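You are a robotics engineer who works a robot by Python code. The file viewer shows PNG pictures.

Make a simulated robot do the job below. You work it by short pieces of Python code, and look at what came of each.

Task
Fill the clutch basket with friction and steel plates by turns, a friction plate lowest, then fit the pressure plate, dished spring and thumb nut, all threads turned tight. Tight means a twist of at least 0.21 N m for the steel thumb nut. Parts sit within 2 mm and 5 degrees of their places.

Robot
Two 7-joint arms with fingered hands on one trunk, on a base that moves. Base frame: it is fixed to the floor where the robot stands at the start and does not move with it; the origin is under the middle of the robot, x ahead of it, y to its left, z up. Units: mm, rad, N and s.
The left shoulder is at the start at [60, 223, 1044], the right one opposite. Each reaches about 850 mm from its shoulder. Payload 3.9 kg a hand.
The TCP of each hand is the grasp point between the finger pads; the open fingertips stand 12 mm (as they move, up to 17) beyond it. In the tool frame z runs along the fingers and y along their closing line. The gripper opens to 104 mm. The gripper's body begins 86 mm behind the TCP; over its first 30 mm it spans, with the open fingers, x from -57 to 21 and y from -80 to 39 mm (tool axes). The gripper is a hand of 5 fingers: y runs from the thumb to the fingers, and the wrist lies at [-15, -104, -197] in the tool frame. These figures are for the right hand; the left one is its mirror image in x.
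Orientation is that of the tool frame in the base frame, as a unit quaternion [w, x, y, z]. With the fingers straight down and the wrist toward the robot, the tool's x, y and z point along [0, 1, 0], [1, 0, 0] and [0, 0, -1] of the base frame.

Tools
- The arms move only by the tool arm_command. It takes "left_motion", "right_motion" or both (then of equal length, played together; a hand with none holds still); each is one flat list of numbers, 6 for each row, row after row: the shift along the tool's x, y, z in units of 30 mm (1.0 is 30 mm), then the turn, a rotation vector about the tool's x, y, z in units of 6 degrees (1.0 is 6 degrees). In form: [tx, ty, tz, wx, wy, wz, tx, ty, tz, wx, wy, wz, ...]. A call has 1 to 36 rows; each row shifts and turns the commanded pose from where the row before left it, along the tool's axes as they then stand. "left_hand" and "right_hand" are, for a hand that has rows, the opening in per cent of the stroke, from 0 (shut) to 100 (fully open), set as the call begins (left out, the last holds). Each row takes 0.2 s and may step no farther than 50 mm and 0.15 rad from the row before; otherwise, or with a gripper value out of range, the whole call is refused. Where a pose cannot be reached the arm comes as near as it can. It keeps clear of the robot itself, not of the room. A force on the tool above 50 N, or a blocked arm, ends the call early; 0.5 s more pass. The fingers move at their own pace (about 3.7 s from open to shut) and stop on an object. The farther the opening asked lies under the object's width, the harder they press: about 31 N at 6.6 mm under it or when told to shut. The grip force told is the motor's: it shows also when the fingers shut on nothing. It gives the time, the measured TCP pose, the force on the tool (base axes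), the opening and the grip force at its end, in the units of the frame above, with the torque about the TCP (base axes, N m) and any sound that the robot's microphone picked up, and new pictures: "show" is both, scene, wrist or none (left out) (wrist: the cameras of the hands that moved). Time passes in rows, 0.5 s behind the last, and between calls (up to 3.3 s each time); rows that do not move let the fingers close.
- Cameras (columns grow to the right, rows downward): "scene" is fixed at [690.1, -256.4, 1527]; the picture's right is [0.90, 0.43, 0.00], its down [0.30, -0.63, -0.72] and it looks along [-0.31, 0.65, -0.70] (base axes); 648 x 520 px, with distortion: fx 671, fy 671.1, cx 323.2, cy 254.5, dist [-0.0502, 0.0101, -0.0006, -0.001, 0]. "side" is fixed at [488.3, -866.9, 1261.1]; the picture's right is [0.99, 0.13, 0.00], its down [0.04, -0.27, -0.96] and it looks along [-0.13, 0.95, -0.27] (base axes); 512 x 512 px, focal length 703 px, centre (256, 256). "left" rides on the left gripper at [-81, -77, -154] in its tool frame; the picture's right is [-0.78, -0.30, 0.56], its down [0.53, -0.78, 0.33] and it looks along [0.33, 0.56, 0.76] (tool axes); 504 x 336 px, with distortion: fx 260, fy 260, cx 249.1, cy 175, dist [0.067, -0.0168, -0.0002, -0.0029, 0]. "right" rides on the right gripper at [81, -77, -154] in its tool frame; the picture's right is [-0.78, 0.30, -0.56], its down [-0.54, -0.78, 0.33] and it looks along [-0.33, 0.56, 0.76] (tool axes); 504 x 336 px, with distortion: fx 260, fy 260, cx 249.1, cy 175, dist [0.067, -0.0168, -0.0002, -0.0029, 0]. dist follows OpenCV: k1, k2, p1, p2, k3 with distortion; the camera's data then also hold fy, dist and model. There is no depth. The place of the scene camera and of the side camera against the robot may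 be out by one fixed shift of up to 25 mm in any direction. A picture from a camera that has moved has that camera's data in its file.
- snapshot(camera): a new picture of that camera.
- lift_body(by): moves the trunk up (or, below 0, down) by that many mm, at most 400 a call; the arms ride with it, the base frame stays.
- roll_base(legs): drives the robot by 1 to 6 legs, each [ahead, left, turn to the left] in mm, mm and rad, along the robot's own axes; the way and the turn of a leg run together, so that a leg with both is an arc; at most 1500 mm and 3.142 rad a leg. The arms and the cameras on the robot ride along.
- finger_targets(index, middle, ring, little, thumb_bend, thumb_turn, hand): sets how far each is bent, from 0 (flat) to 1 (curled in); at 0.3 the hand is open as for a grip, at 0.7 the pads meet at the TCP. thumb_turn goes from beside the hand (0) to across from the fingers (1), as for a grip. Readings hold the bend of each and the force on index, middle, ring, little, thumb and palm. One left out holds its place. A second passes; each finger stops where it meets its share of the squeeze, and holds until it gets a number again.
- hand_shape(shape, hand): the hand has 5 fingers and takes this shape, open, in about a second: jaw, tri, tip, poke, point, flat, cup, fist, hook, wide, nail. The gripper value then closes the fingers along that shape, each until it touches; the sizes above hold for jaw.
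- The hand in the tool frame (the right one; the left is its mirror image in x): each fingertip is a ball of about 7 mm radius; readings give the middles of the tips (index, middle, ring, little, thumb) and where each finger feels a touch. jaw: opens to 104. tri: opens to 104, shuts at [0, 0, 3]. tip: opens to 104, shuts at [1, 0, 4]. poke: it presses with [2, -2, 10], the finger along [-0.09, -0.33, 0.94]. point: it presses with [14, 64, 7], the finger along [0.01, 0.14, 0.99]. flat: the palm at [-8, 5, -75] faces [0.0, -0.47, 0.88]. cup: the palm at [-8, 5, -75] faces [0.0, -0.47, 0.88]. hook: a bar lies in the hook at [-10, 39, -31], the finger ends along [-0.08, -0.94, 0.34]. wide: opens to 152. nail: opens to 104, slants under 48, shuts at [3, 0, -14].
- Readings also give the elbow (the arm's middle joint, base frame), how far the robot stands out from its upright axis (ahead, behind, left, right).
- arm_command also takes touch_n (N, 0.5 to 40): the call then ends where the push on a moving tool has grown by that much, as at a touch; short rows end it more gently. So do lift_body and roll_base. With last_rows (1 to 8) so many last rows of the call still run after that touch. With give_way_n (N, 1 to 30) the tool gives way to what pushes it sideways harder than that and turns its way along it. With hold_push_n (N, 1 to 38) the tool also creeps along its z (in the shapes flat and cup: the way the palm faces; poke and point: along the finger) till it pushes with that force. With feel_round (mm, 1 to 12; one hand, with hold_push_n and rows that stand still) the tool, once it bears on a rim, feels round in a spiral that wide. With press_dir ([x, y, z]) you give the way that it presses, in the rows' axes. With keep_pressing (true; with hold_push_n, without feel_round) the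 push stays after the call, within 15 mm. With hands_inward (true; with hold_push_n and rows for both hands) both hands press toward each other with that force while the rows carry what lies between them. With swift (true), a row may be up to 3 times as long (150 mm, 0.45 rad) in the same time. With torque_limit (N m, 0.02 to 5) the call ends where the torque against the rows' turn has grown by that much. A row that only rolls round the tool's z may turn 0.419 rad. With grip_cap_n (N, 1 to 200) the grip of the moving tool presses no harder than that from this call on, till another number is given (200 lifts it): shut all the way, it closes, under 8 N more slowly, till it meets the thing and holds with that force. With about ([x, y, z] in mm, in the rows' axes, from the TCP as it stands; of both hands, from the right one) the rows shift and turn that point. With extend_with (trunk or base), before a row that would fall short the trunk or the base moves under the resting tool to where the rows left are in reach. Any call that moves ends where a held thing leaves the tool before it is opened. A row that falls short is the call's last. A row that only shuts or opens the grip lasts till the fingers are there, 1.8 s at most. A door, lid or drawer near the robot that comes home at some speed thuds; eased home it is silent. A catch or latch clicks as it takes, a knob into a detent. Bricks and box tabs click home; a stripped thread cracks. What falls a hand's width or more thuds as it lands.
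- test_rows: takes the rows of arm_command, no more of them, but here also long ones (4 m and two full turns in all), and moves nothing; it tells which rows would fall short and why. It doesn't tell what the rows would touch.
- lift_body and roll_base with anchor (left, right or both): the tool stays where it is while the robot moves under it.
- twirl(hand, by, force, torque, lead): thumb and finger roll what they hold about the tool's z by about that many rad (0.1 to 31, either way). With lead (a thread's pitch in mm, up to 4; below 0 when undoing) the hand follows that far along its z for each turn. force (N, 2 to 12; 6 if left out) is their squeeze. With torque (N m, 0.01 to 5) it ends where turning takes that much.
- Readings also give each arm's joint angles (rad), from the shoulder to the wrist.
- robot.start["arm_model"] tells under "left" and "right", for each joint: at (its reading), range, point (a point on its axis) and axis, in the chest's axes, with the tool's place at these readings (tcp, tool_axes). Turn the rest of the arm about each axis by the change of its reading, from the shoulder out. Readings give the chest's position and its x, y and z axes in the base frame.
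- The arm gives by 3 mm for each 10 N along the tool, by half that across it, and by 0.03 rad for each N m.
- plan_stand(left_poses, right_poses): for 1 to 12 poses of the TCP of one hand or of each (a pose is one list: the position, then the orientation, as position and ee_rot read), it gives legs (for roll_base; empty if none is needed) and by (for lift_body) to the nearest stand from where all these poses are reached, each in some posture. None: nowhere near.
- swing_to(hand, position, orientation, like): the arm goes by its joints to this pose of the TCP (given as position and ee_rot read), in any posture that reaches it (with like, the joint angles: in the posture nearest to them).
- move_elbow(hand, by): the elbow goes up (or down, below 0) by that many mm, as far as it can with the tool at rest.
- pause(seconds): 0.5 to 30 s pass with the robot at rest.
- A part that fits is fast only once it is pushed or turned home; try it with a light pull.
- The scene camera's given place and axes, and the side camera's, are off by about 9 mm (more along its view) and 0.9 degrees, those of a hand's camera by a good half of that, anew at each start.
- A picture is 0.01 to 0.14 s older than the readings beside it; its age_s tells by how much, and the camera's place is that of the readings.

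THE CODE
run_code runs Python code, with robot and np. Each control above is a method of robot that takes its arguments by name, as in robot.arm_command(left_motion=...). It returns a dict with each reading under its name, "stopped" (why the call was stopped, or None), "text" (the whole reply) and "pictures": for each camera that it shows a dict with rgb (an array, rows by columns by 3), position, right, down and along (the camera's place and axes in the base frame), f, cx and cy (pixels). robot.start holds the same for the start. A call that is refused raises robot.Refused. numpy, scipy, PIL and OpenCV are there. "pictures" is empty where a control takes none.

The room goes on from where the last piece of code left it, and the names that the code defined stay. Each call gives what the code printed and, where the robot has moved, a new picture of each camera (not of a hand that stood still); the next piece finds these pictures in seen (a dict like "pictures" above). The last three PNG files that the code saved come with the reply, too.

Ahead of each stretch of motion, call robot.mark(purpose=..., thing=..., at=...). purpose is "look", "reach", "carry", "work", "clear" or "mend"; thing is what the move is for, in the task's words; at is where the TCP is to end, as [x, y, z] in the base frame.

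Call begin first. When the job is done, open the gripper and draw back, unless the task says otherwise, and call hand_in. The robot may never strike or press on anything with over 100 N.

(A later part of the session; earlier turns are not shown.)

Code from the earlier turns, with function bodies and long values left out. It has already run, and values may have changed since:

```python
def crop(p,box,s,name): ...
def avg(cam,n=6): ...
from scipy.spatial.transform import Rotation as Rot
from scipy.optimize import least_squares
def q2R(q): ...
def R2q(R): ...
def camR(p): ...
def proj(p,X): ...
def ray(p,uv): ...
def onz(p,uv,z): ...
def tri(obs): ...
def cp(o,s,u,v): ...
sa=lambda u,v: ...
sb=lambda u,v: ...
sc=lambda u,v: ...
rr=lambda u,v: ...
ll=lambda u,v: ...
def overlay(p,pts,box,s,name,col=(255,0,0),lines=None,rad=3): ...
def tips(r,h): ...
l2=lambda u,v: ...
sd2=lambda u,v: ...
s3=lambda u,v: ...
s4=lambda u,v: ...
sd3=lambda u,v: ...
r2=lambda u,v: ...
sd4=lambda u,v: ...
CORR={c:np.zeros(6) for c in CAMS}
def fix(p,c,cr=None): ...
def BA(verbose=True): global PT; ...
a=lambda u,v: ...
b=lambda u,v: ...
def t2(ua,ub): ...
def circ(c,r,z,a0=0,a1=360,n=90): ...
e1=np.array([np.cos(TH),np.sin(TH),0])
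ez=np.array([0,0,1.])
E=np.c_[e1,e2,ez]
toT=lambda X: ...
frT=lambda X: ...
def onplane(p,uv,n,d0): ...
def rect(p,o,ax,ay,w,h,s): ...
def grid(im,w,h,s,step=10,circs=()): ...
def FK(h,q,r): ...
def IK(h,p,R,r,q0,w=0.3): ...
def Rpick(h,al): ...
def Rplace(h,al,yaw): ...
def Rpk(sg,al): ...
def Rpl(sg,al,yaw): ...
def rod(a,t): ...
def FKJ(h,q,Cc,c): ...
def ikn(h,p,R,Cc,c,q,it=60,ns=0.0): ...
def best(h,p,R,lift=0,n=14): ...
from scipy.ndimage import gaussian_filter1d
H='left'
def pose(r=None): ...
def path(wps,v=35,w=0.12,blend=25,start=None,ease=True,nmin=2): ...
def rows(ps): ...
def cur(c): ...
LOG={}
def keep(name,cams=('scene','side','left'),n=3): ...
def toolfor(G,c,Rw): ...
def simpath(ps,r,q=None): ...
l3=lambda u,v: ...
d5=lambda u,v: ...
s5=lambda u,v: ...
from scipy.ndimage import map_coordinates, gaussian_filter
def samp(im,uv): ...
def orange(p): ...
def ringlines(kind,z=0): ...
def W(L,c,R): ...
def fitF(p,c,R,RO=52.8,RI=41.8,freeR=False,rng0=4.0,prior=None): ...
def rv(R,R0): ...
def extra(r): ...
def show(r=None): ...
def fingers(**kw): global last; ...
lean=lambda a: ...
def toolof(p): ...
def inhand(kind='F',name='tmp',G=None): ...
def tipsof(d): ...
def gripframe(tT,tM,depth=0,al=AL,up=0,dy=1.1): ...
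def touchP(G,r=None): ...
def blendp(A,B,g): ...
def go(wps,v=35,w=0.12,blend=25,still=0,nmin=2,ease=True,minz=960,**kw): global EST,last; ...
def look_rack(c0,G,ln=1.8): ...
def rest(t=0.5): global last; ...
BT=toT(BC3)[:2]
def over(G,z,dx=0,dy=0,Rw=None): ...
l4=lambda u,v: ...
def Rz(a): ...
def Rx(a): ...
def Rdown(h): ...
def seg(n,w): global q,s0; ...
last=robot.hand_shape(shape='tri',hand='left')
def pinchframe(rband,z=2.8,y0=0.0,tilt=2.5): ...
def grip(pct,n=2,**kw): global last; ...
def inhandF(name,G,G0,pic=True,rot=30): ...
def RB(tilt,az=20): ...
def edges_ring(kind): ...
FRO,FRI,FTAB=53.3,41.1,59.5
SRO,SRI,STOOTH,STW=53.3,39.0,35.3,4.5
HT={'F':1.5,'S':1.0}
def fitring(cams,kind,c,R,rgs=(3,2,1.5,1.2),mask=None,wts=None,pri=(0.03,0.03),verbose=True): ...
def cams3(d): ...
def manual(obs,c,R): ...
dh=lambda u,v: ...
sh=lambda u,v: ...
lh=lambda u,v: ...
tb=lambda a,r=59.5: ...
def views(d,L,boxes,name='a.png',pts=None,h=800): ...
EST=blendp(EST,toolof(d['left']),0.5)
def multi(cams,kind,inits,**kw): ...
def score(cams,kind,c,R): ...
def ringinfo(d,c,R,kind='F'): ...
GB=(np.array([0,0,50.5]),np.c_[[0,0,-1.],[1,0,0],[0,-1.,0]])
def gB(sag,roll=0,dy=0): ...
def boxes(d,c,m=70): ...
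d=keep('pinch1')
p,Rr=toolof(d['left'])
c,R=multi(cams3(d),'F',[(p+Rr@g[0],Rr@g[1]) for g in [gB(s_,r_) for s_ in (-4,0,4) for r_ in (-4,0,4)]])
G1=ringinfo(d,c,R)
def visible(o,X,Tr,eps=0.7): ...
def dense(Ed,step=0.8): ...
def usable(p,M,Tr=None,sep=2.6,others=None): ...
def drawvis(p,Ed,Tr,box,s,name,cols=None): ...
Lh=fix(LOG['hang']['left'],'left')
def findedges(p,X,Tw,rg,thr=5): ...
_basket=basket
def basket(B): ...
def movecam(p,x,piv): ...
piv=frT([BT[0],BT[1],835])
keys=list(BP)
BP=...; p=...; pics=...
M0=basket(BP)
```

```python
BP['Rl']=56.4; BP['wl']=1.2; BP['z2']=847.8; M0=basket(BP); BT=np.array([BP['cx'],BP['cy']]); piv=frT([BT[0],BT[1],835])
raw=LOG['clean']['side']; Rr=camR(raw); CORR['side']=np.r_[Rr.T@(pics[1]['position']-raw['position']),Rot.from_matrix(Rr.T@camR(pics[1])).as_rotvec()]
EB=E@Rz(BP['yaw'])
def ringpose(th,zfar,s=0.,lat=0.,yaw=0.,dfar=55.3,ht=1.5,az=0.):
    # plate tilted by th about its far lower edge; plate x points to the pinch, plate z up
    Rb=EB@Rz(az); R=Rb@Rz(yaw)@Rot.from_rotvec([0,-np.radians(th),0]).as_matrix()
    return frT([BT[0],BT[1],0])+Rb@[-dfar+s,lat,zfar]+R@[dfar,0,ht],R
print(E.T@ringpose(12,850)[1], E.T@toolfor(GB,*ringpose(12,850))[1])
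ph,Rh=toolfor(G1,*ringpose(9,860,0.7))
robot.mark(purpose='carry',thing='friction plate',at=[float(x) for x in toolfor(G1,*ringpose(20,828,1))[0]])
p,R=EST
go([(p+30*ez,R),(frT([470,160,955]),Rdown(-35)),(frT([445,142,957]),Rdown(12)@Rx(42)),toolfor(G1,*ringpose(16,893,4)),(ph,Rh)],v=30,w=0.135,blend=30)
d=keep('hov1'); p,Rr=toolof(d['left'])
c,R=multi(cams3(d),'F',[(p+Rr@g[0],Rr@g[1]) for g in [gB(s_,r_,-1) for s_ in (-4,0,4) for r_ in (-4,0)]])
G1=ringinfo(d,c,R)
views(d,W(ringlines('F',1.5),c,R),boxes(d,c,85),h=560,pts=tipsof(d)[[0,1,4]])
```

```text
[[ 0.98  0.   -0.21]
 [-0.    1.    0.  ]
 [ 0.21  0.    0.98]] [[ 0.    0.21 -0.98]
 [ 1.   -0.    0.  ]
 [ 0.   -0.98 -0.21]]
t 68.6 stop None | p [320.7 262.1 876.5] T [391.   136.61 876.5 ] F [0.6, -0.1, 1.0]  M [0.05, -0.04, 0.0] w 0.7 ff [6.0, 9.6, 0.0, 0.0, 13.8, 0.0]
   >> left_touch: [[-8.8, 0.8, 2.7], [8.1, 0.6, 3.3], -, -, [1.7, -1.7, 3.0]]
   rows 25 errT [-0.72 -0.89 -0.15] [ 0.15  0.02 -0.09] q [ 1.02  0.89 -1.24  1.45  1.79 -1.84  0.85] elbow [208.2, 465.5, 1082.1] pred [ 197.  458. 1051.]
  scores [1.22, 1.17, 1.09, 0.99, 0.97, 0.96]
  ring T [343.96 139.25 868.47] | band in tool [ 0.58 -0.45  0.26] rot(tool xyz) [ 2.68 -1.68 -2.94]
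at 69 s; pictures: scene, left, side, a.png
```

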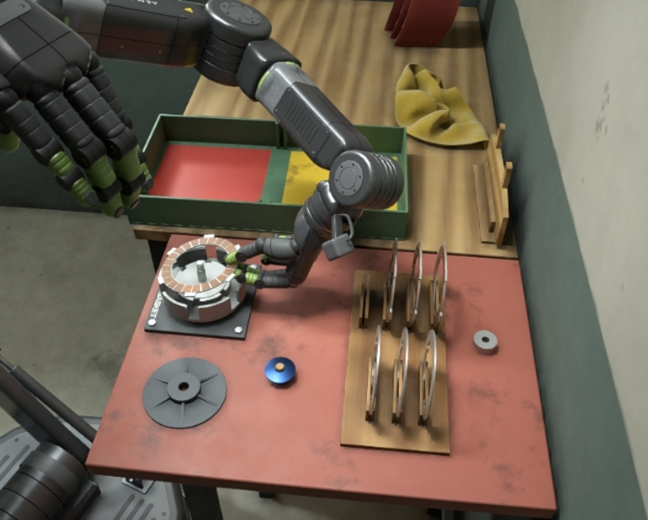

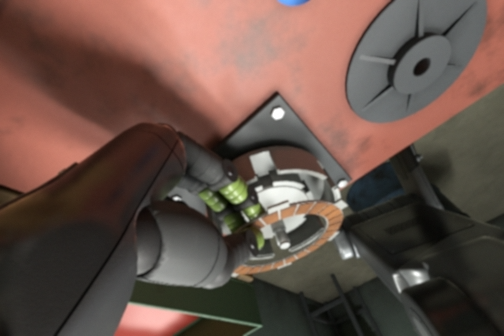

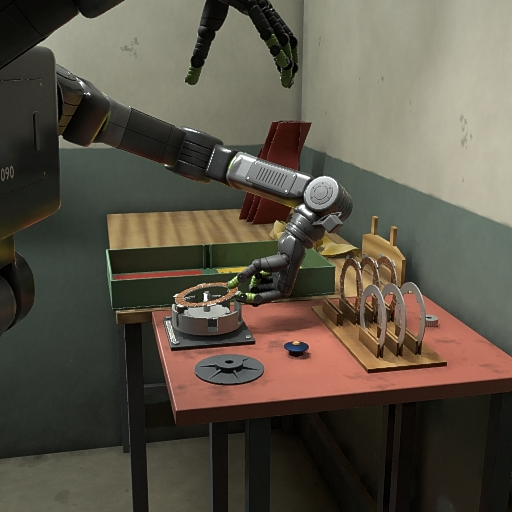

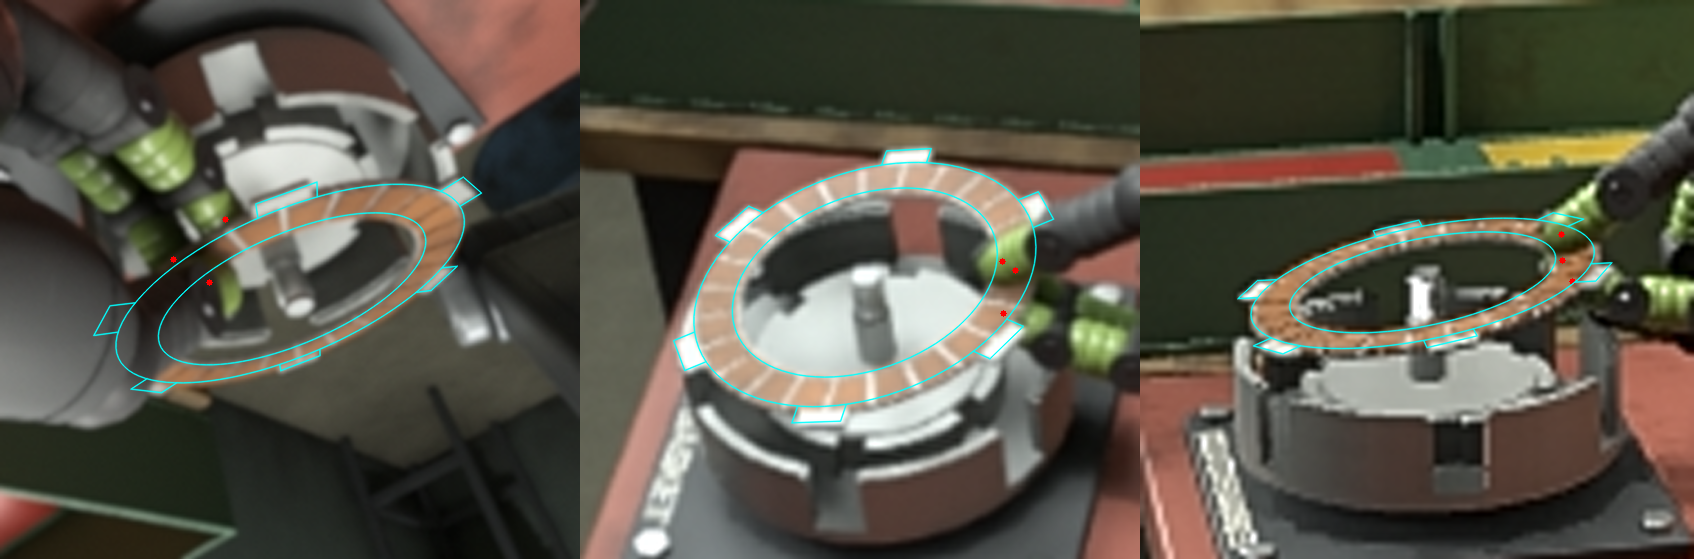

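```python
HANDCAPS=[((0,-7,3),(0,-17,-19),10),((0,-17,-19),(-3,-35,-50),14),((-3,-35,-50),(-3,-40,-100),22),((-9,6,3),(-9,17,-10),8),((-9,17,-10),(-10,28,-33),10),((-10,28,-33),(-10,18,-75),12),((9,5,3),(9,20,-6),8),((9,20,-6),(9,33,-30),10),((9,33,-30),(9,20,-72),12),((28,25,-25),(28,0,-35),11),((5,10,-75),(10,-50,-130),32),((10,-50,-130),(15,-104,-197),45)]
def handmask(tool,caps=None):
    def m(p,X):
        ok=np.ones(len(X),bool); o=p['position']; Dv=X-o; L=np.linalg.norm(Dv,axis=1); Dv=Dv/L[:,None]
        for a,b_,r in (caps or HANDCAPS):
            for q_ in np.linspace(a,b_,8):
                w_=tool[0]+tool[1]@q_-o; t=Dv@w_; ok&=~((w_@w_-t*t<r*r)&(t<L+2)&(t>0))
        return ok
    return m
def ringtris(kind,c,R):
    ro,ri=(FRO+1,FRI-1) if kind=='F' else (SRO+1,SRI-1); A=circ([0,0],ro,0,n=37); Bq=circ([0,0],ri,0,n=37); Tr=[]
    for z in (-HT[kind],HT[kind]):
        zz=np.array([0,0,z])
        for i in range(36): Tr+=[[A[i]+zz,A[i+1]+zz,Bq[i]+zz],[A[i+1]+zz,Bq[i+1]+zz,Bq[i]+zz]]
        for l in ringlines(kind,z)[2:]: Tr+=[l[[0,1,2]],l[[0,2,3]]]
    return c+np.array(Tr)@R.T
def regcam(p,occl=None,mask=None,zmin=0,sig=(1.2,0.25)):
    Tr=M0['Tr'] if occl is None else np.r_[M0['Tr'],occl]; u=usable(p,M0,Tr,sep=2.6 if p['f']<300 else 2.2)
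    if mask is not None: u&=mask(p,M0['X'])
    rr_=np.linalg.norm((M0['X']-piv)[:,:2],axis=1); u&=~((M0['X'][:,2]<zmin)&(M0['X'][:,2]>822)&(rr_<60))
    idx=np.where(u)[0]; x=np.zeros(6)
    for rg in ((3.5,2.5,1.5,1.2) if p['f']<300 else (1.2,)):
        ok,uv,n=findedges(movecam(p,x,piv),M0['X'][idx],M0['T'][idx],rg,8); X=M0['X'][idx][ok]
        so=least_squares(lambda x:np.r_[((proj(movecam(p,x,piv),X)-uv[ok])*n[ok]).sum(1),0.5*x[:3]/sig[0],0.5*x[3:]/10/sig[1]],x,loss='soft_l1',f_scale=0.3); x=so.x
    print('  regcam n',len(X),'med',np.median(np.abs(so.fun)).round(2),'shiftT',toT(x[:3]),toT(x[3:])/10)
    return movecam(p,x,piv)
def rel(c,R,kind='F',az=0.):
    Rb=EB@Rz(az); o=frT([BT[0],BT[1],0]); Q=Rb.T@R; yaw,pit,rol=Rot.from_matrix(Q).as_euler('ZYX',degrees=True)
    f=lambda v:Rb.T@(c+R@np.array(v,float)-o)
    print('  rel: yaw %.2f tilt %.2f roll %.2f'%(yaw,-pit,rol),'centre',f([0,0,0]),'far(-50)',f([-50,0,0])+[50,0,0],'near(+47)',f([47,0,0])-[47,0,0]))
def padobs(p,c,R,rg,mask=None):
    # orange pad borders and grooves on the face turned to the camera
    f_=p['rgb'].astype(float); im=gaussian_filter(f_[...,0]-f_[...,2],0.4); nm=gaussian_filter(orange(p),0.4); zf=1.5*np.sign((R.T@(p['position']-c))[2]); s=np.arange(-rg,rg+.01,0.1); out=[]
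    for k in range(24):
        t=np.radians(15*k); u=np.array([np.cos(t),np.sin(t),0]); v=np.array([-u[1],u[0],0])
        items=[(r*u+[0,0,zf],v,u,0) for r in (45,47.3,49.6)]
        for dt in (5,10):
            t2_=t+np.radians(dt); u2=np.array([np.cos(t2_),np.sin(t2_),0]); v2=np.array([-u2[1],u2[0],0]); items+=[(52.95*u2+[0,0,zf],u2,v2,1),(41.65*u2+[0,0,zf],u2,v2,-1)]
        for X,dr,tn,ty in items:
            u0=proj(p,c+np.array([X,X+dr,X+tn])@R.T); tt=u0[2]-u0[0]; tt/=np.linalg.norm(tt); n=np.array([-tt[1],tt[0]]); k_=abs((u0[1]-u0[0])@n)
            if k_<(0.5 if ty==0 else 0.3): continue
            g=lambda ds,I:samp(I,proj(p,c+(X+np.outer(s+ds,dr))@R.T))
            if ty==0: a,b_,c_=g(-2.2,nm),g(0,nm),g(2.2,nm); sc_=(a+c_)/2-b_; th=0.025
            else: sc_=g(-0.6/k_*ty,im)-g(0.6/k_*ty,im); th=16
            if np.isnan(sc_).any(): continue
            i=np.argmax(gaussian_filter1d(sc_,3))
            if 0<i<len(s)-1 and sc_[i]>th: out.append((X,proj(p,c+R@(X+s[i]*dr))[0],n))
    if not out: return np.zeros((0,3)),np.zeros((0,2)),np.zeros((0,2))
    Q,uv,n=[np.array(z) for z in zip(*out)]
    ok=np.ones(len(Q),bool) if mask is None else mask(p,c+Q@R.T)
    return Q[ok],uv[ok],n[ok]
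def fitpads(cams,c,R,mask=None):
    for rg in (3.5,2.5,2):
        M=[(p,)+padobs(p,c,R,rg,mask) for p in cams]
        def f(x):
            c2=c+x[:3]; R2=Rot.from_rotvec(x[3:]/57.3).as_matrix()@R
            return np.concatenate([((proj(p,c2+Q@R2.T)-uv)*n).sum(1) for p,Q,uv,n in M if len(Q)]+[0.02*x])
        so=least_squares(f,np.zeros(6),loss='cauchy',f_scale=0.25); c=c+so.x[:3]; R=Rot.from_rotvec(so.x[3:]/57.3).as_matrix()@R
    k=np.cumsum([0]+[len(m[1]) for m in M]); print('  fitpads',[(int(k[i+1]-k[i]),float(np.median(np.abs(so.fun[k[i]:k[i+1]])).round(2))) for i in range(len(M)) if k[i+1]>k[i]])
    return c,R
Lc,Sc,Dc=cams3(d); hm=handmask(toolof(d['left'])); oc=ringtris('F',c,R)
L2=regcam(Lc,oc,hm); regcam(Sc,oc,hm); regcam(Dc,oc,hm)
for cs in ([L2,Sc,Dc],[Sc,Dc],[L2,Sc]):
    rel(*fitpads(cs,c,R,hm)); rel(*fitring(cs,'F',c,R,mask=hm))
c,R=fitpads([L2,Sc,Dc],c,R,hm)
def bviews(cs,kind,c,R,pts=None,rot=0):
    Ls=W(ringlines(kind,HT[kind]),c,R@Rz(rot)) if kind else []
    for p,nm,m in zip(cs,'abc',(80,80,85)):
        u=proj(p,piv+[0,0,12])[0]; r_=m*p['f']/((piv-p['position'])@p['along']); h_,w_=p['rgb'].shape[:2]; ry=r_*(0.6 if nm=='c' else 0.85)
        b_=(int(max(0,u[0]-r_)),int(max(0,u[1]-ry)),int(min(w_,u[0]+r_*1.15)),int(min(h_,u[1]+ry)))
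        overlay(p,pts,b_,1200/(b_[2]-b_[0]),nm+'.png',lines=Ls)
bviews([L2,Sc,Dc],'F',c,R)
```

```text
Traceback (most recent call last):
  File "code58", line 31
    print('  rel: yaw %.2f tilt %.2f roll %.2f'%(yaw,-pit,rol),'centre',f([0,0,0]),'far(-50)',f([-50,0,0])+[50,0,0],'near(+47)',f([47,0,0])-[47,0,0]))
                                                                                                                                                     ^
SyntaxError: unmatched ')'
at 69 s; pictures: none, as the robot has not moved
```

```python
HANDCAPS=[((0,-7,3),(0,-17,-19),10),((0,-17,-19),(-3,-35,-50),14),((-3,-35,-50),(-3,-40,-100),22),((-9,6,3),(-9,17,-10),8),((-9,17,-10),(-10,28,-33),10),((-10,28,-33),(-10,18,-75),12),((9,5,3),(9,20,-6),8),((9,20,-6),(9,33,-30),10),((9,33,-30),(9,20,-72),12),((28,25,-25),(28,0,-35),11),((5,10,-75),(10,-50,-130),32),((10,-50,-130),(15,-104,-197),45)]
def handmask(tool,caps=None):
    def m(p,X):
        ok=np.ones(len(X),bool); o=p['position']; Dv=X-o; L=np.linalg.norm(Dv,axis=1); Dv=Dv/L[:,None]
        for a,b_,r in (caps or HANDCAPS):
            for q_ in np.linspace(a,b_,8):
                w_=tool[0]+tool[1]@q_-o; t=Dv@w_; ok&=~((w_@w_-t*t<r*r)&(t<L+2)&(t>0))
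        return ok
    return m
def ringtris(kind,c,R):
    ro,ri=(FRO+1,FRI-1) if kind=='F' else (SRO+1,SRI-1); A=circ([0,0],ro,0,n=37); Bq=circ([0,0],ri,0,n=37); Tr=[]
    for z in (-HT[kind],HT[kind]):
        zz=np.array([0,0,z])
        for i in range(36): Tr+=[[A[i]+zz,A[i+1]+zz,Bq[i]+zz],[A[i+1]+zz,Bq[i+1]+zz,Bq[i]+zz]]
        for l in ringlines(kind,z)[2:]: Tr+=[l[[0,1,2]],l[[0,2,3]]]
    return c+np.array(Tr)@R.T
def regcam(p,occl=None,mask=None,zmin=0,sig=(1.2,0.25)):
    Tr=M0['Tr'] if occl is None else np.r_[M0['Tr'],occl]; u=usable(p,M0,Tr,sep=2.6 if p['f']<300 else 2.2)
    if mask is not None: u&=mask(p,M0['X'])
    rr_=np.linalg.norm((M0['X']-piv)[:,:2],axis=1); u&=~((M0['X'][:,2]<zmin)&(M0['X'][:,2]>822)&(rr_<60))
    idx=np.where(u)[0]; x=np.zeros(6)
    for rg in ((3.5,2.5,1.5,1.2) if p['f']<300 else (1.2,)):
        ok,uv,n=findedges(movecam(p,x,piv),M0['X'][idx],M0['T'][idx],rg,8); X=M0['X'][idx][ok]
        so=least_squares(lambda x:np.r_[((proj(movecam(p,x,piv),X)-uv[ok])*n[ok]).sum(1),0.5*x[:3]/sig[0],0.5*x[3:]/10/sig[1]],x,loss='soft_l1',f_scale=0.3); x=so.x
    print('  regcam n',len(X),'med',np.median(np.abs(so.fun)).round(2),'shiftT',toT(x[:3]),toT(x[3:])/10)
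    return movecam(p,x,piv)
def rel(c,R,kind='F',az=0.):
    Rb=EB@Rz(az); o=frT([BT[0],BT[1],0]); Q=Rb.T@R; yaw,pit,rol=Rot.from_matrix(Q).as_euler('ZYX',degrees=True)
    f=lambda v:Rb.T@(c+R@np.array(v,float)-o)
    print('  rel: yaw %.2f tilt %.2f roll %.2f'%(yaw,-pit,rol),'centre',f([0,0,0]),'far',f([-50,0,0])+[50,0,0],'near',f([47,0,0])-[47,0,0])
def padobs(p,c,R,rg,mask=None):
    # orange pad borders and grooves on the face turned to the camera
    f_=p['rgb'].astype(float); im=gaussian_filter(f_[...,0]-f_[...,2],0.4); nm=gaussian_filter(orange(p),0.4); zf=1.5*np.sign((R.T@(p['position']-c))[2]); s=np.arange(-rg,rg+.01,0.1); out=[]
    for k in range(24):
        t=np.radians(15*k); u=np.array([np.cos(t),np.sin(t),0]); v=np.array([-u[1],u[0],0])
        items=[(r*u+[0,0,zf],v,u,0) for r in (45,47.3,49.6)]
        for dt in (5,10):
            t2_=t+np.radians(dt); u2=np.array([np.cos(t2_),np.sin(t2_),0]); v2=np.array([-u2[1],u2[0],0]); items+=[(52.95*u2+[0,0,zf],u2,v2,1),(41.65*u2+[0,0,zf],u2,v2,-1)]
        for X,dr,tn,ty in items:
            u0=proj(p,c+np.array([X,X+dr,X+tn])@R.T); tt=u0[2]-u0[0]; tt/=np.linalg.norm(tt); n=np.array([-tt[1],tt[0]]); k_=abs((u0[1]-u0[0])@n)
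            if k_<(0.5 if ty==0 else 0.3): continue
            g=lambda ds,I:samp(I,proj(p,c+(X+np.outer(s+ds,dr))@R.T))
            if ty==0: a,b_,c_=g(-2.2,nm),g(0,nm),g(2.2,nm); sc_=(a+c_)/2-b_; th=0.025
            else: sc_=g(-0.6/k_*ty,im)-g(0.6/k_*ty,im); th=16
            if np.isnan(sc_).any(): continue
            i=np.argmax(gaussian_filter1d(sc_,3))
            if 0<i<len(s)-1 and sc_[i]>th: out.append((X,proj(p,c+R@(X+s[i]*dr))[0],n))
    if not out: return np.zeros((0,3)),np.zeros((0,2)),np.zeros((0,2))
    Q,uv,n=[np.array(z) for z in zip(*out)]
    ok=np.ones(len(Q),bool) if mask is None else mask(p,c+Q@R.T)
    return Q[ok],uv[ok],n[ok]
def fitpads(cams,c,R,mask=None):
    for rg in (3.5,2.5,2):
        M=[(p,)+padobs(p,c,R,rg,mask) for p in cams]
        def f(x):
            c2=c+x[:3]; R2=Rot.from_rotvec(x[3:]/57.3).as_matrix()@R
            return np.concatenate([((proj(p,c2+Q@R2.T)-uv)*n).sum(1) for p,Q,uv,n in M if len(Q)]+[0.02*x])
        so=least_squares(f,np.zeros(6),loss='cauchy',f_scale=0.25); c=c+so.x[:3]; R=Rot.from_rotvec(so.x[3:]/57.3).as_matrix()@R
    k=np.cumsum([0]+[len(m[1]) for m in M]); print('  fitpads',[(int(k[i+1]-k[i]),float(np.median(np.abs(so.fun[k[i]:k[i+1]])).round(2))) for i in range(len(M)) if k[i+1]>k[i]])
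    return c,R
Lc,Sc,Dc=cams3(d); hm=handmask(toolof(d['left'])); oc=ringtris('F',c,R)
L2=regcam(Lc,oc,hm); regcam(Sc,oc,hm); regcam(Dc,oc,hm)
for cs in ([L2,Sc,Dc],[Sc,Dc],[L2,Sc]):
    rel(*fitpads(cs,c,R,hm)); rel(*fitring(cs,'F',c,R,mask=hm))
c,R=fitpads([L2,Sc,Dc],c,R,hm)
def bviews(cs,kind,c,R,pts=None,rot=0):
    Ls=W(ringlines(kind,HT[kind]),c,R@Rz(rot)) if kind else []
    for p,nm,m in zip(cs,'abc',(80,80,85)):
        u=proj(p,piv+[0,0,12])[0]; r_=m*p['f']/((piv-p['position'])@p['along']); h_,w_=p['rgb'].shape[:2]; ry=r_*(0.6 if nm=='c' else 0.85)
        b_=(int(max(0,u[0]-r_)),int(max(0,u[1]-ry)),int(min(w_,u[0]+r_*1.15)),int(min(h_,u[1]+ry)))
        overlay(p,pts,b_,1200/(b_[2]-b_[0]),nm+'.png',lines=Ls)
bviews([L2,Sc,Dc],'F',c,R)
```

```text
regcam n 96 med 0.21 shiftT [ 2.03 -1.67  0.41] [0.15 0.06 0.24]
  regcam n 145 med 0.17 shiftT [ 0.03 -0.02  0.01] [-0.06 -0.09 -0.03]
  regcam n 110 med 0.18 shiftT [-0.2  -0.08  0.17] [ 0.12 -0.05 -0.  ]
  fitpads [(68, 0.2), (85, 0.29), (41, 0.14)]
  rel: yaw -0.01 tilt 9.78 roll -0.31 centre [ -0.17   1.43 868.13] far [  0.55   1.44 859.63] near [ -0.86   1.43 876.11]
  fitring [(210, 0.56), (127, 0.22), (134, 0.22)]
  rel: yaw 0.16 tilt 9.60 roll -0.45 centre [ -0.52   1.37 868.29] far [  0.18   1.23 859.95] near [ -1.18   1.5  876.13]
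  fitpads [(81, 0.21), (40, 0.13)]
  rel: yaw -0.06 tilt 10.01 roll -0.62 centre [ -0.08   1.01 868.2 ] far [  0.68   1.06 859.51] near [ -0.79   0.96 876.37]
  fitring [(123, 0.2), (134, 0.21)]
  rel: yaw -0.09 tilt 9.45 roll -0.48 centre [ -0.5    1.16 868.43] far [  0.18   1.24 860.22] near [ -1.14   1.08 876.15]
  fitpads [(68, 0.2), (85, 0.29)]
  rel: yaw 0.01 tilt 9.83 roll -0.26 centre [ -0.25   1.47 868.08] far [  0.48   1.46 859.55] near [ -0.94   1.48 876.11]
  fitring [(211, 0.5), (128, 0.23)]
  rel: yaw 0.28 tilt 9.67 roll -0.25 centre [ -0.51   1.33 868.37] far [  0.21   1.09 859.97] near [ -1.17   1.55 876.27]
  fitpads [(68, 0.2), (85, 0.29), (41, 0.14)]
at 69 s; pictures: a.png, b.png, c.png
```

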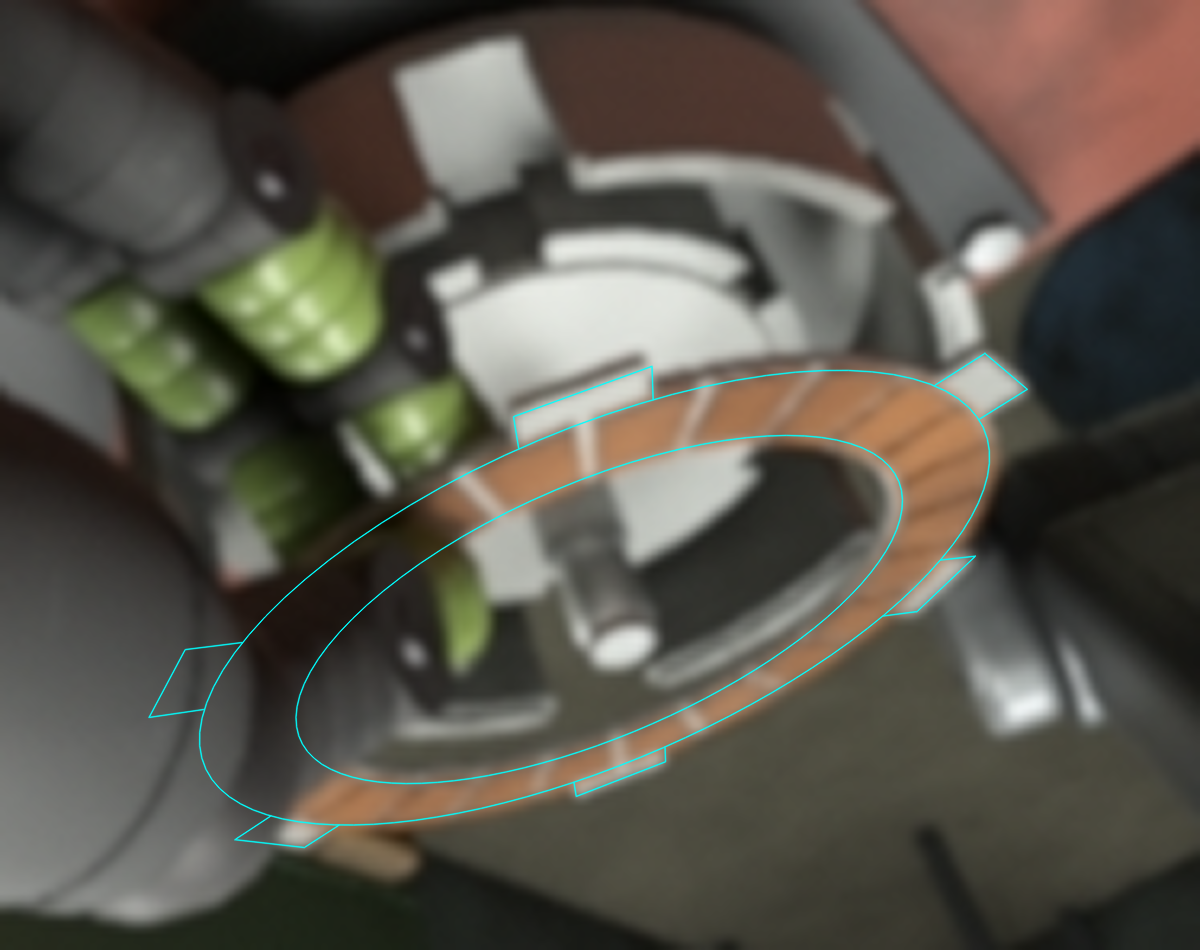

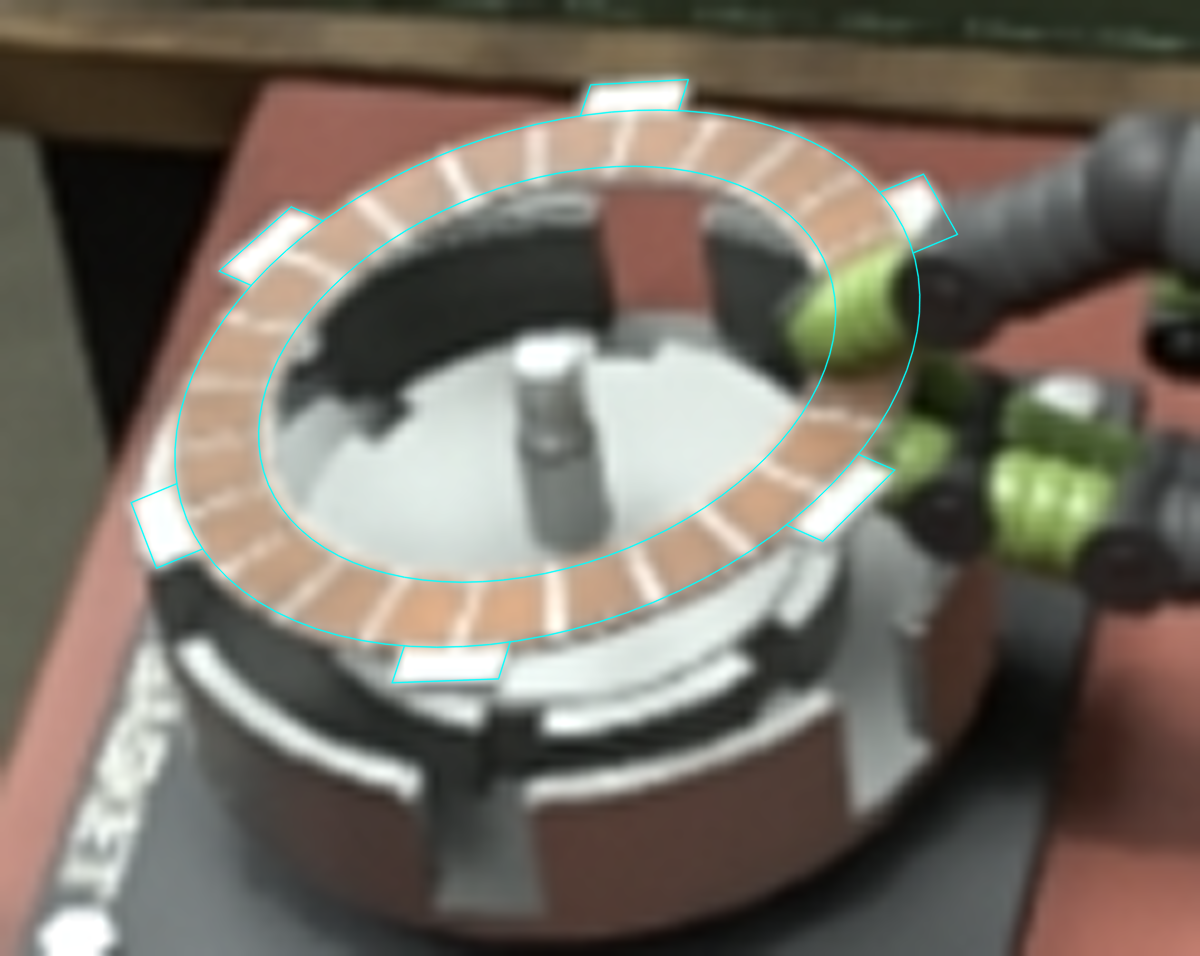

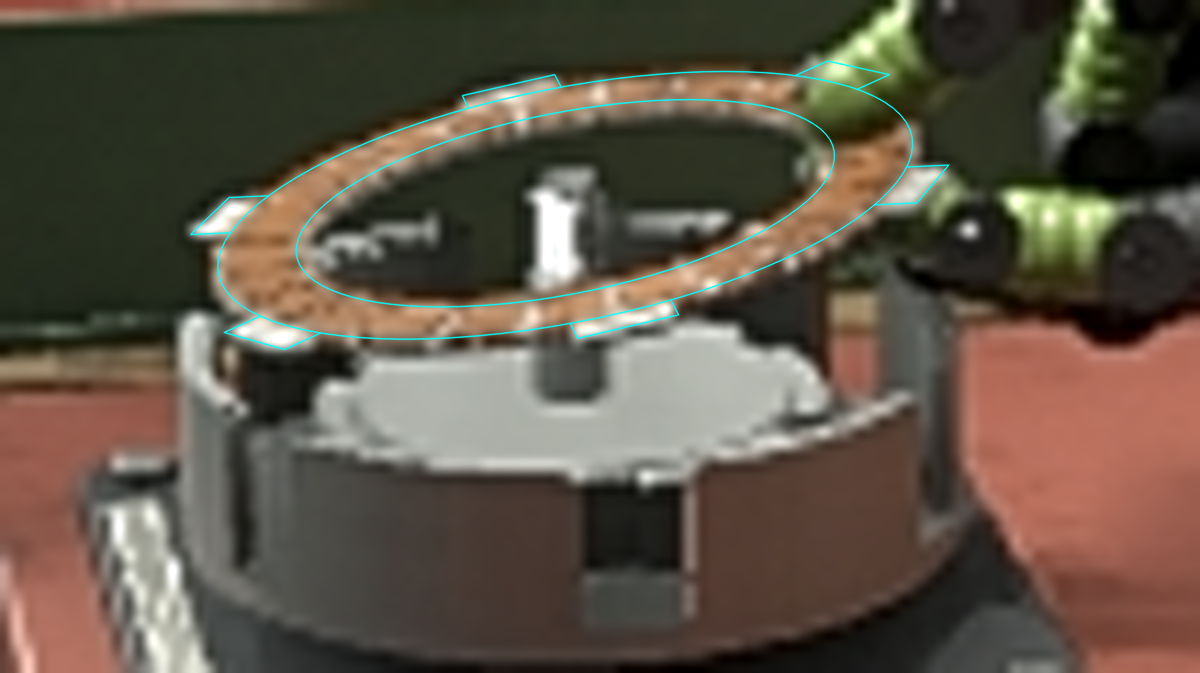

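```python
def measure(name,kind,c,R,zmin=0,pics=True,caps=None,az=0.,rot=0):
    global G1,EST,CS
    d=keep(name); Lc,Sc,Dc=cams3(d); tool=toolof(d['left']); hm=handmask(tool,caps); R=R@Rz(rot)
    c,R=fitring([Sc,Dc],kind,c,R,mask=hm,verbose=False)
    L2=regcam(Lc,ringtris(kind,c,R),hm,zmin); CS=[L2,Sc,Dc]
    if kind=='F':
        a=fitpads(CS,c,R,hm); b_=fitring(CS,kind,*a,mask=hm,rgs=(1.5,1.2),wts=(0.5,1,1)); c,R=blendp(a,b_,0.5)
    else: c,R=fitring(CS,kind,c,R,mask=hm,rgs=(2,1.5,1.2))
    R=R@Rz(-rot); rel(c,R,az=az); EST=blendp(EST,tool,0.3); G1=(EST[1].T@(c-EST[0]),EST[1].T@R)
    if pics: bviews(CS,kind,c,R,rot=rot)
    return c,R
def ringnow(): return EST[0]+EST[1]@G1[0],EST[1]@G1[1]
c,R=measure('hov1','F',c,R,pics=False)
go([toolfor(G1,*ringpose(13,850,0.6)),toolfor(G1,*ringpose(17,838.5,0.8))],v=4,w=0.025,blend=2)
c,R=measure('dip1','F',*ringnow())
print(G1[0]+47*G1[1][:,0],np.degrees(Rot.from_matrix(G1[1]@GB[1].T).as_rotvec()))
```

```text
regcam n 94 med 0.2 shiftT [ 2.   -1.68  0.34] [ 0.17 -0.02  0.24]
  fitpads [(70, 0.18), (85, 0.3), (41, 0.16)]
  fitring [(214, 0.29), (125, 0.22), (135, 0.19)]
  rel: yaw 0.00 tilt 9.72 roll -0.33 centre [ -0.34   1.35 868.21] far [  0.37   1.34 859.77] near [ -1.02   1.35 876.14]
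t 70.6 stop None | p [320.2 258.9 871.2] T [389.44 133.77 871.2 ] F [0.0, -1.2, 6.9]  M [0.09, -0.09, -0.02] w 0.6 ff [6.5, 17.0, 0.0, 0.0, 16.2, 0.0]
   >> left_touch: [[-8.8, 0.5, 2.5], [9.2, -2.6, 2.7], -, -, [0.6, -3.0, 3.0]]
   rows 8 errT [ 1.4  -2.35  0.97] [-0.04 -0.07 -0.08] q [ 1.02  0.94 -1.23  1.58  1.71 -1.76  0.91] elbow [195.1, 476.3, 1085.9] pred [ 195.  477. 1086.]
  regcam n 86 med 0.22 shiftT [ 0.57  0.05 -0.02] [-0.02  0.06  0.36]
  fitpads [(77, 0.22), (110, 0.24), (56, 0.19)]
  fitring [(191, 0.16), (137, 0.29), (142, 0.19)]
  rel: yaw -1.00 tilt 18.73 roll 6.68 centre [ -0.95  -0.33 857.74] far [  1.71   0.49 841.68] near [ -3.44  -1.11 872.83]
[ 1.58 -2.01 -0.23] [ 1.33 -0.79 -9.9 ]
at 71 s; pictures: scene, left, side, a.png, b.png, c.png
```

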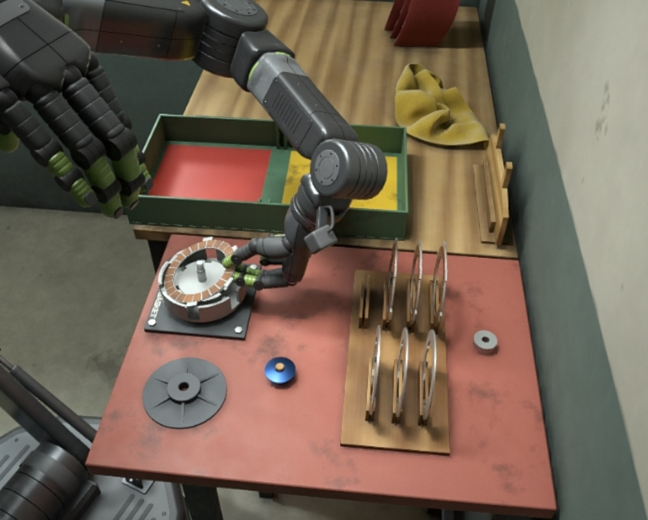

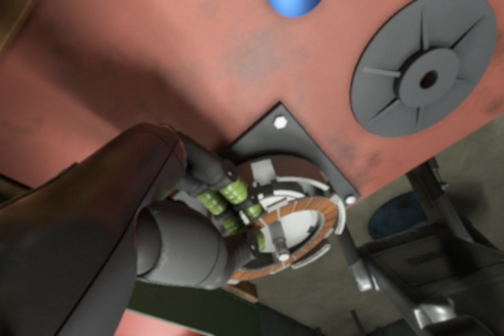

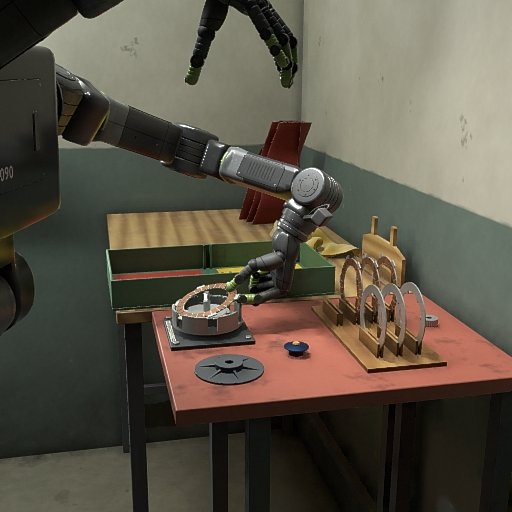

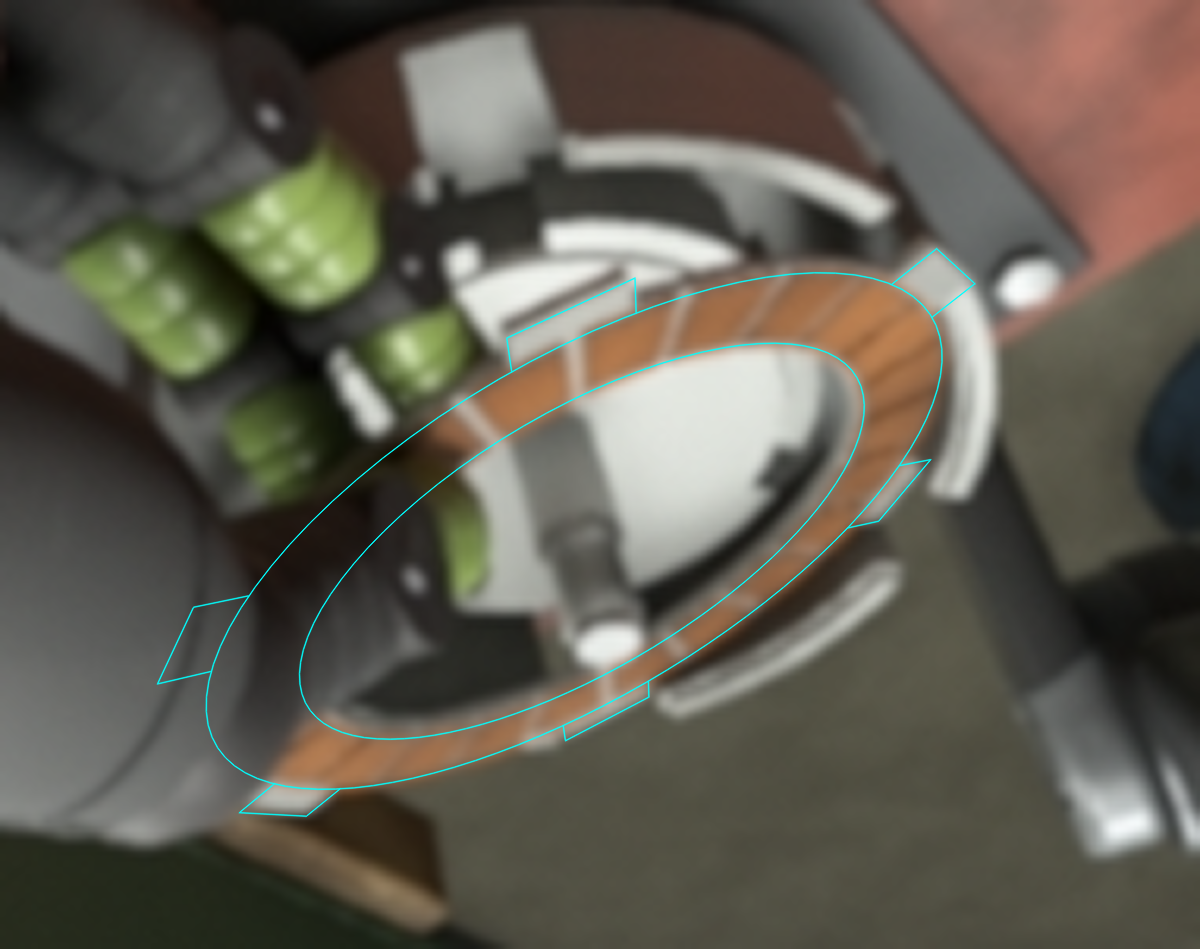

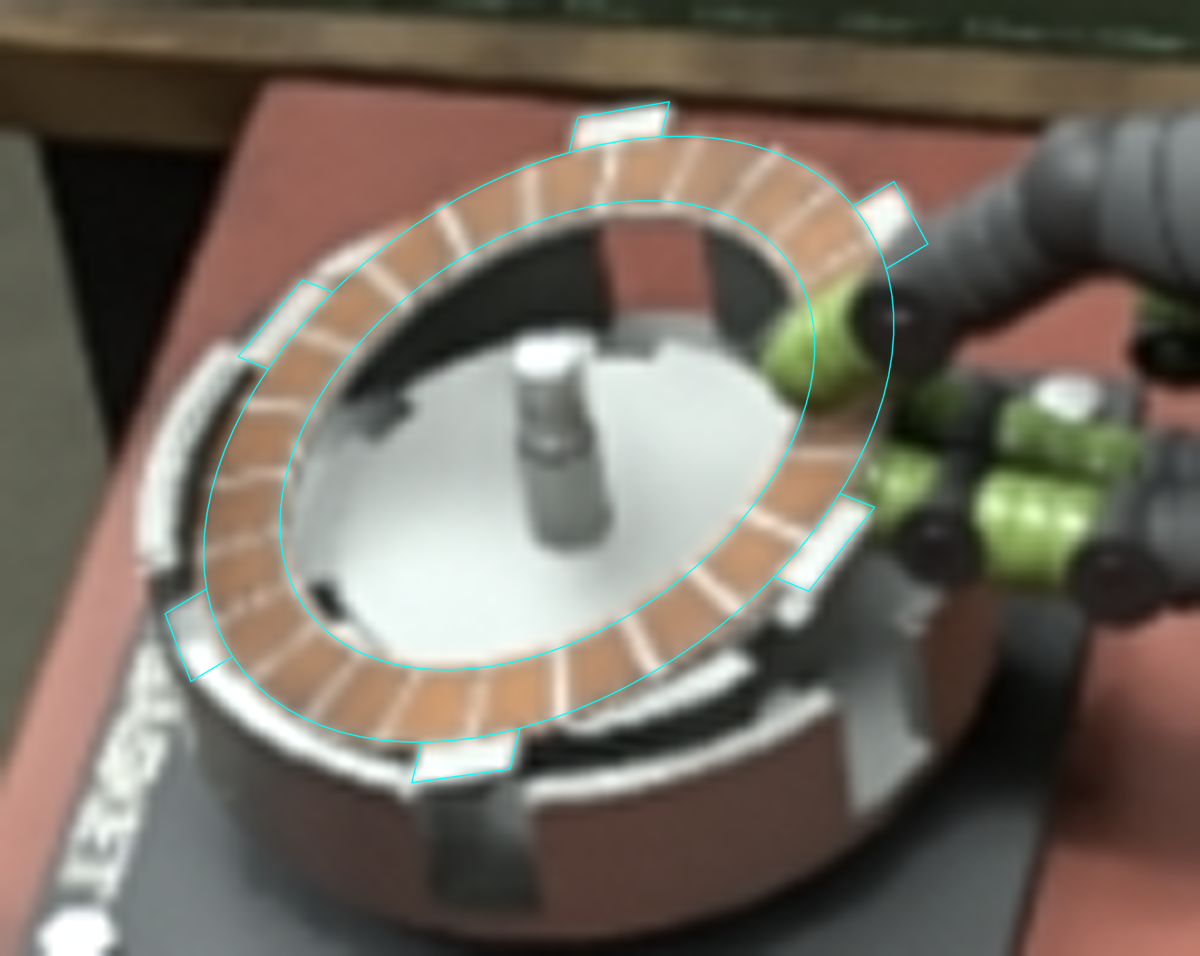

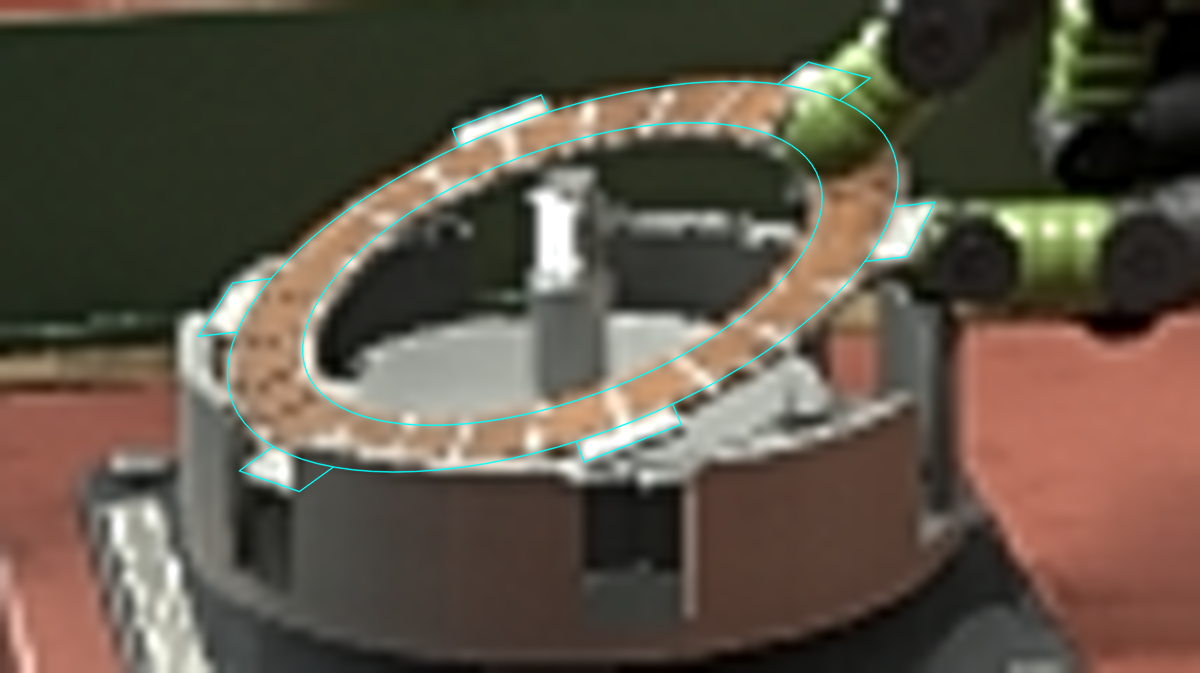

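```python
p,R=EST
pe=p-7*R[:,1]+30*e1-2*ez
robot.mark(purpose='clear',thing='friction plate',at=[float(x) for x in pe])
def play(ps,minz=960,**kw):
    global last,EST
    ps=[EST]+list(ps); o=simpath(ps,last); mz=min(x[3][2] for x in o); me=max(x[1] for x in o)
    assert mz>minz and me<1.5,('elbow/reach',mz,me)
    last=robot.arm_command(**{H+'_motion':rows(ps)},**kw); show()
    p,R=pose(); print('   rows',len(ps)-1,'errT',toT(p-ps[-1][0]),rv(R,ps[-1][1]),'q',np.array(last[H+'_joint angles']),'elbow',last[H+'_elbow'])
    EST=pose() if (last['stopped'] or 'hold_push_n' in kw or 'give_way_n' in kw) else blendp(ps[-1],pose(),0.4)
ps=[(p-k*R[:,1],R) for k in (1,2.5,4.5,6.5,7)]+path([(pe,R)],v=8,start=(p-7*R[:,1],R))[1:]
play(ps,left_hand=12.5)
d=keep('rel1'); CS=cams3(d); bviews(CS,None,None,None)
```

```text
t 74.8 stop None | p [344.4 269.9 875.3] T [415.94 135.83 875.3 ] F [0.4, -1.1, 0.8]  M [0.01, 0.03, -0.02] w 13.9 ff [0.0, 0.0, 0.0, 0.1, 0.0, 0.0]
   rows 11 errT [-0.44  0.62 -0.21] [-0.12  0.06  0.21] q [ 1.05  0.89 -1.22  1.46  1.7  -1.8   0.84] elbow [209.3, 464.4, 1086.8]
at 75 s; pictures: scene, left, side, a.png, b.png, c.png
```

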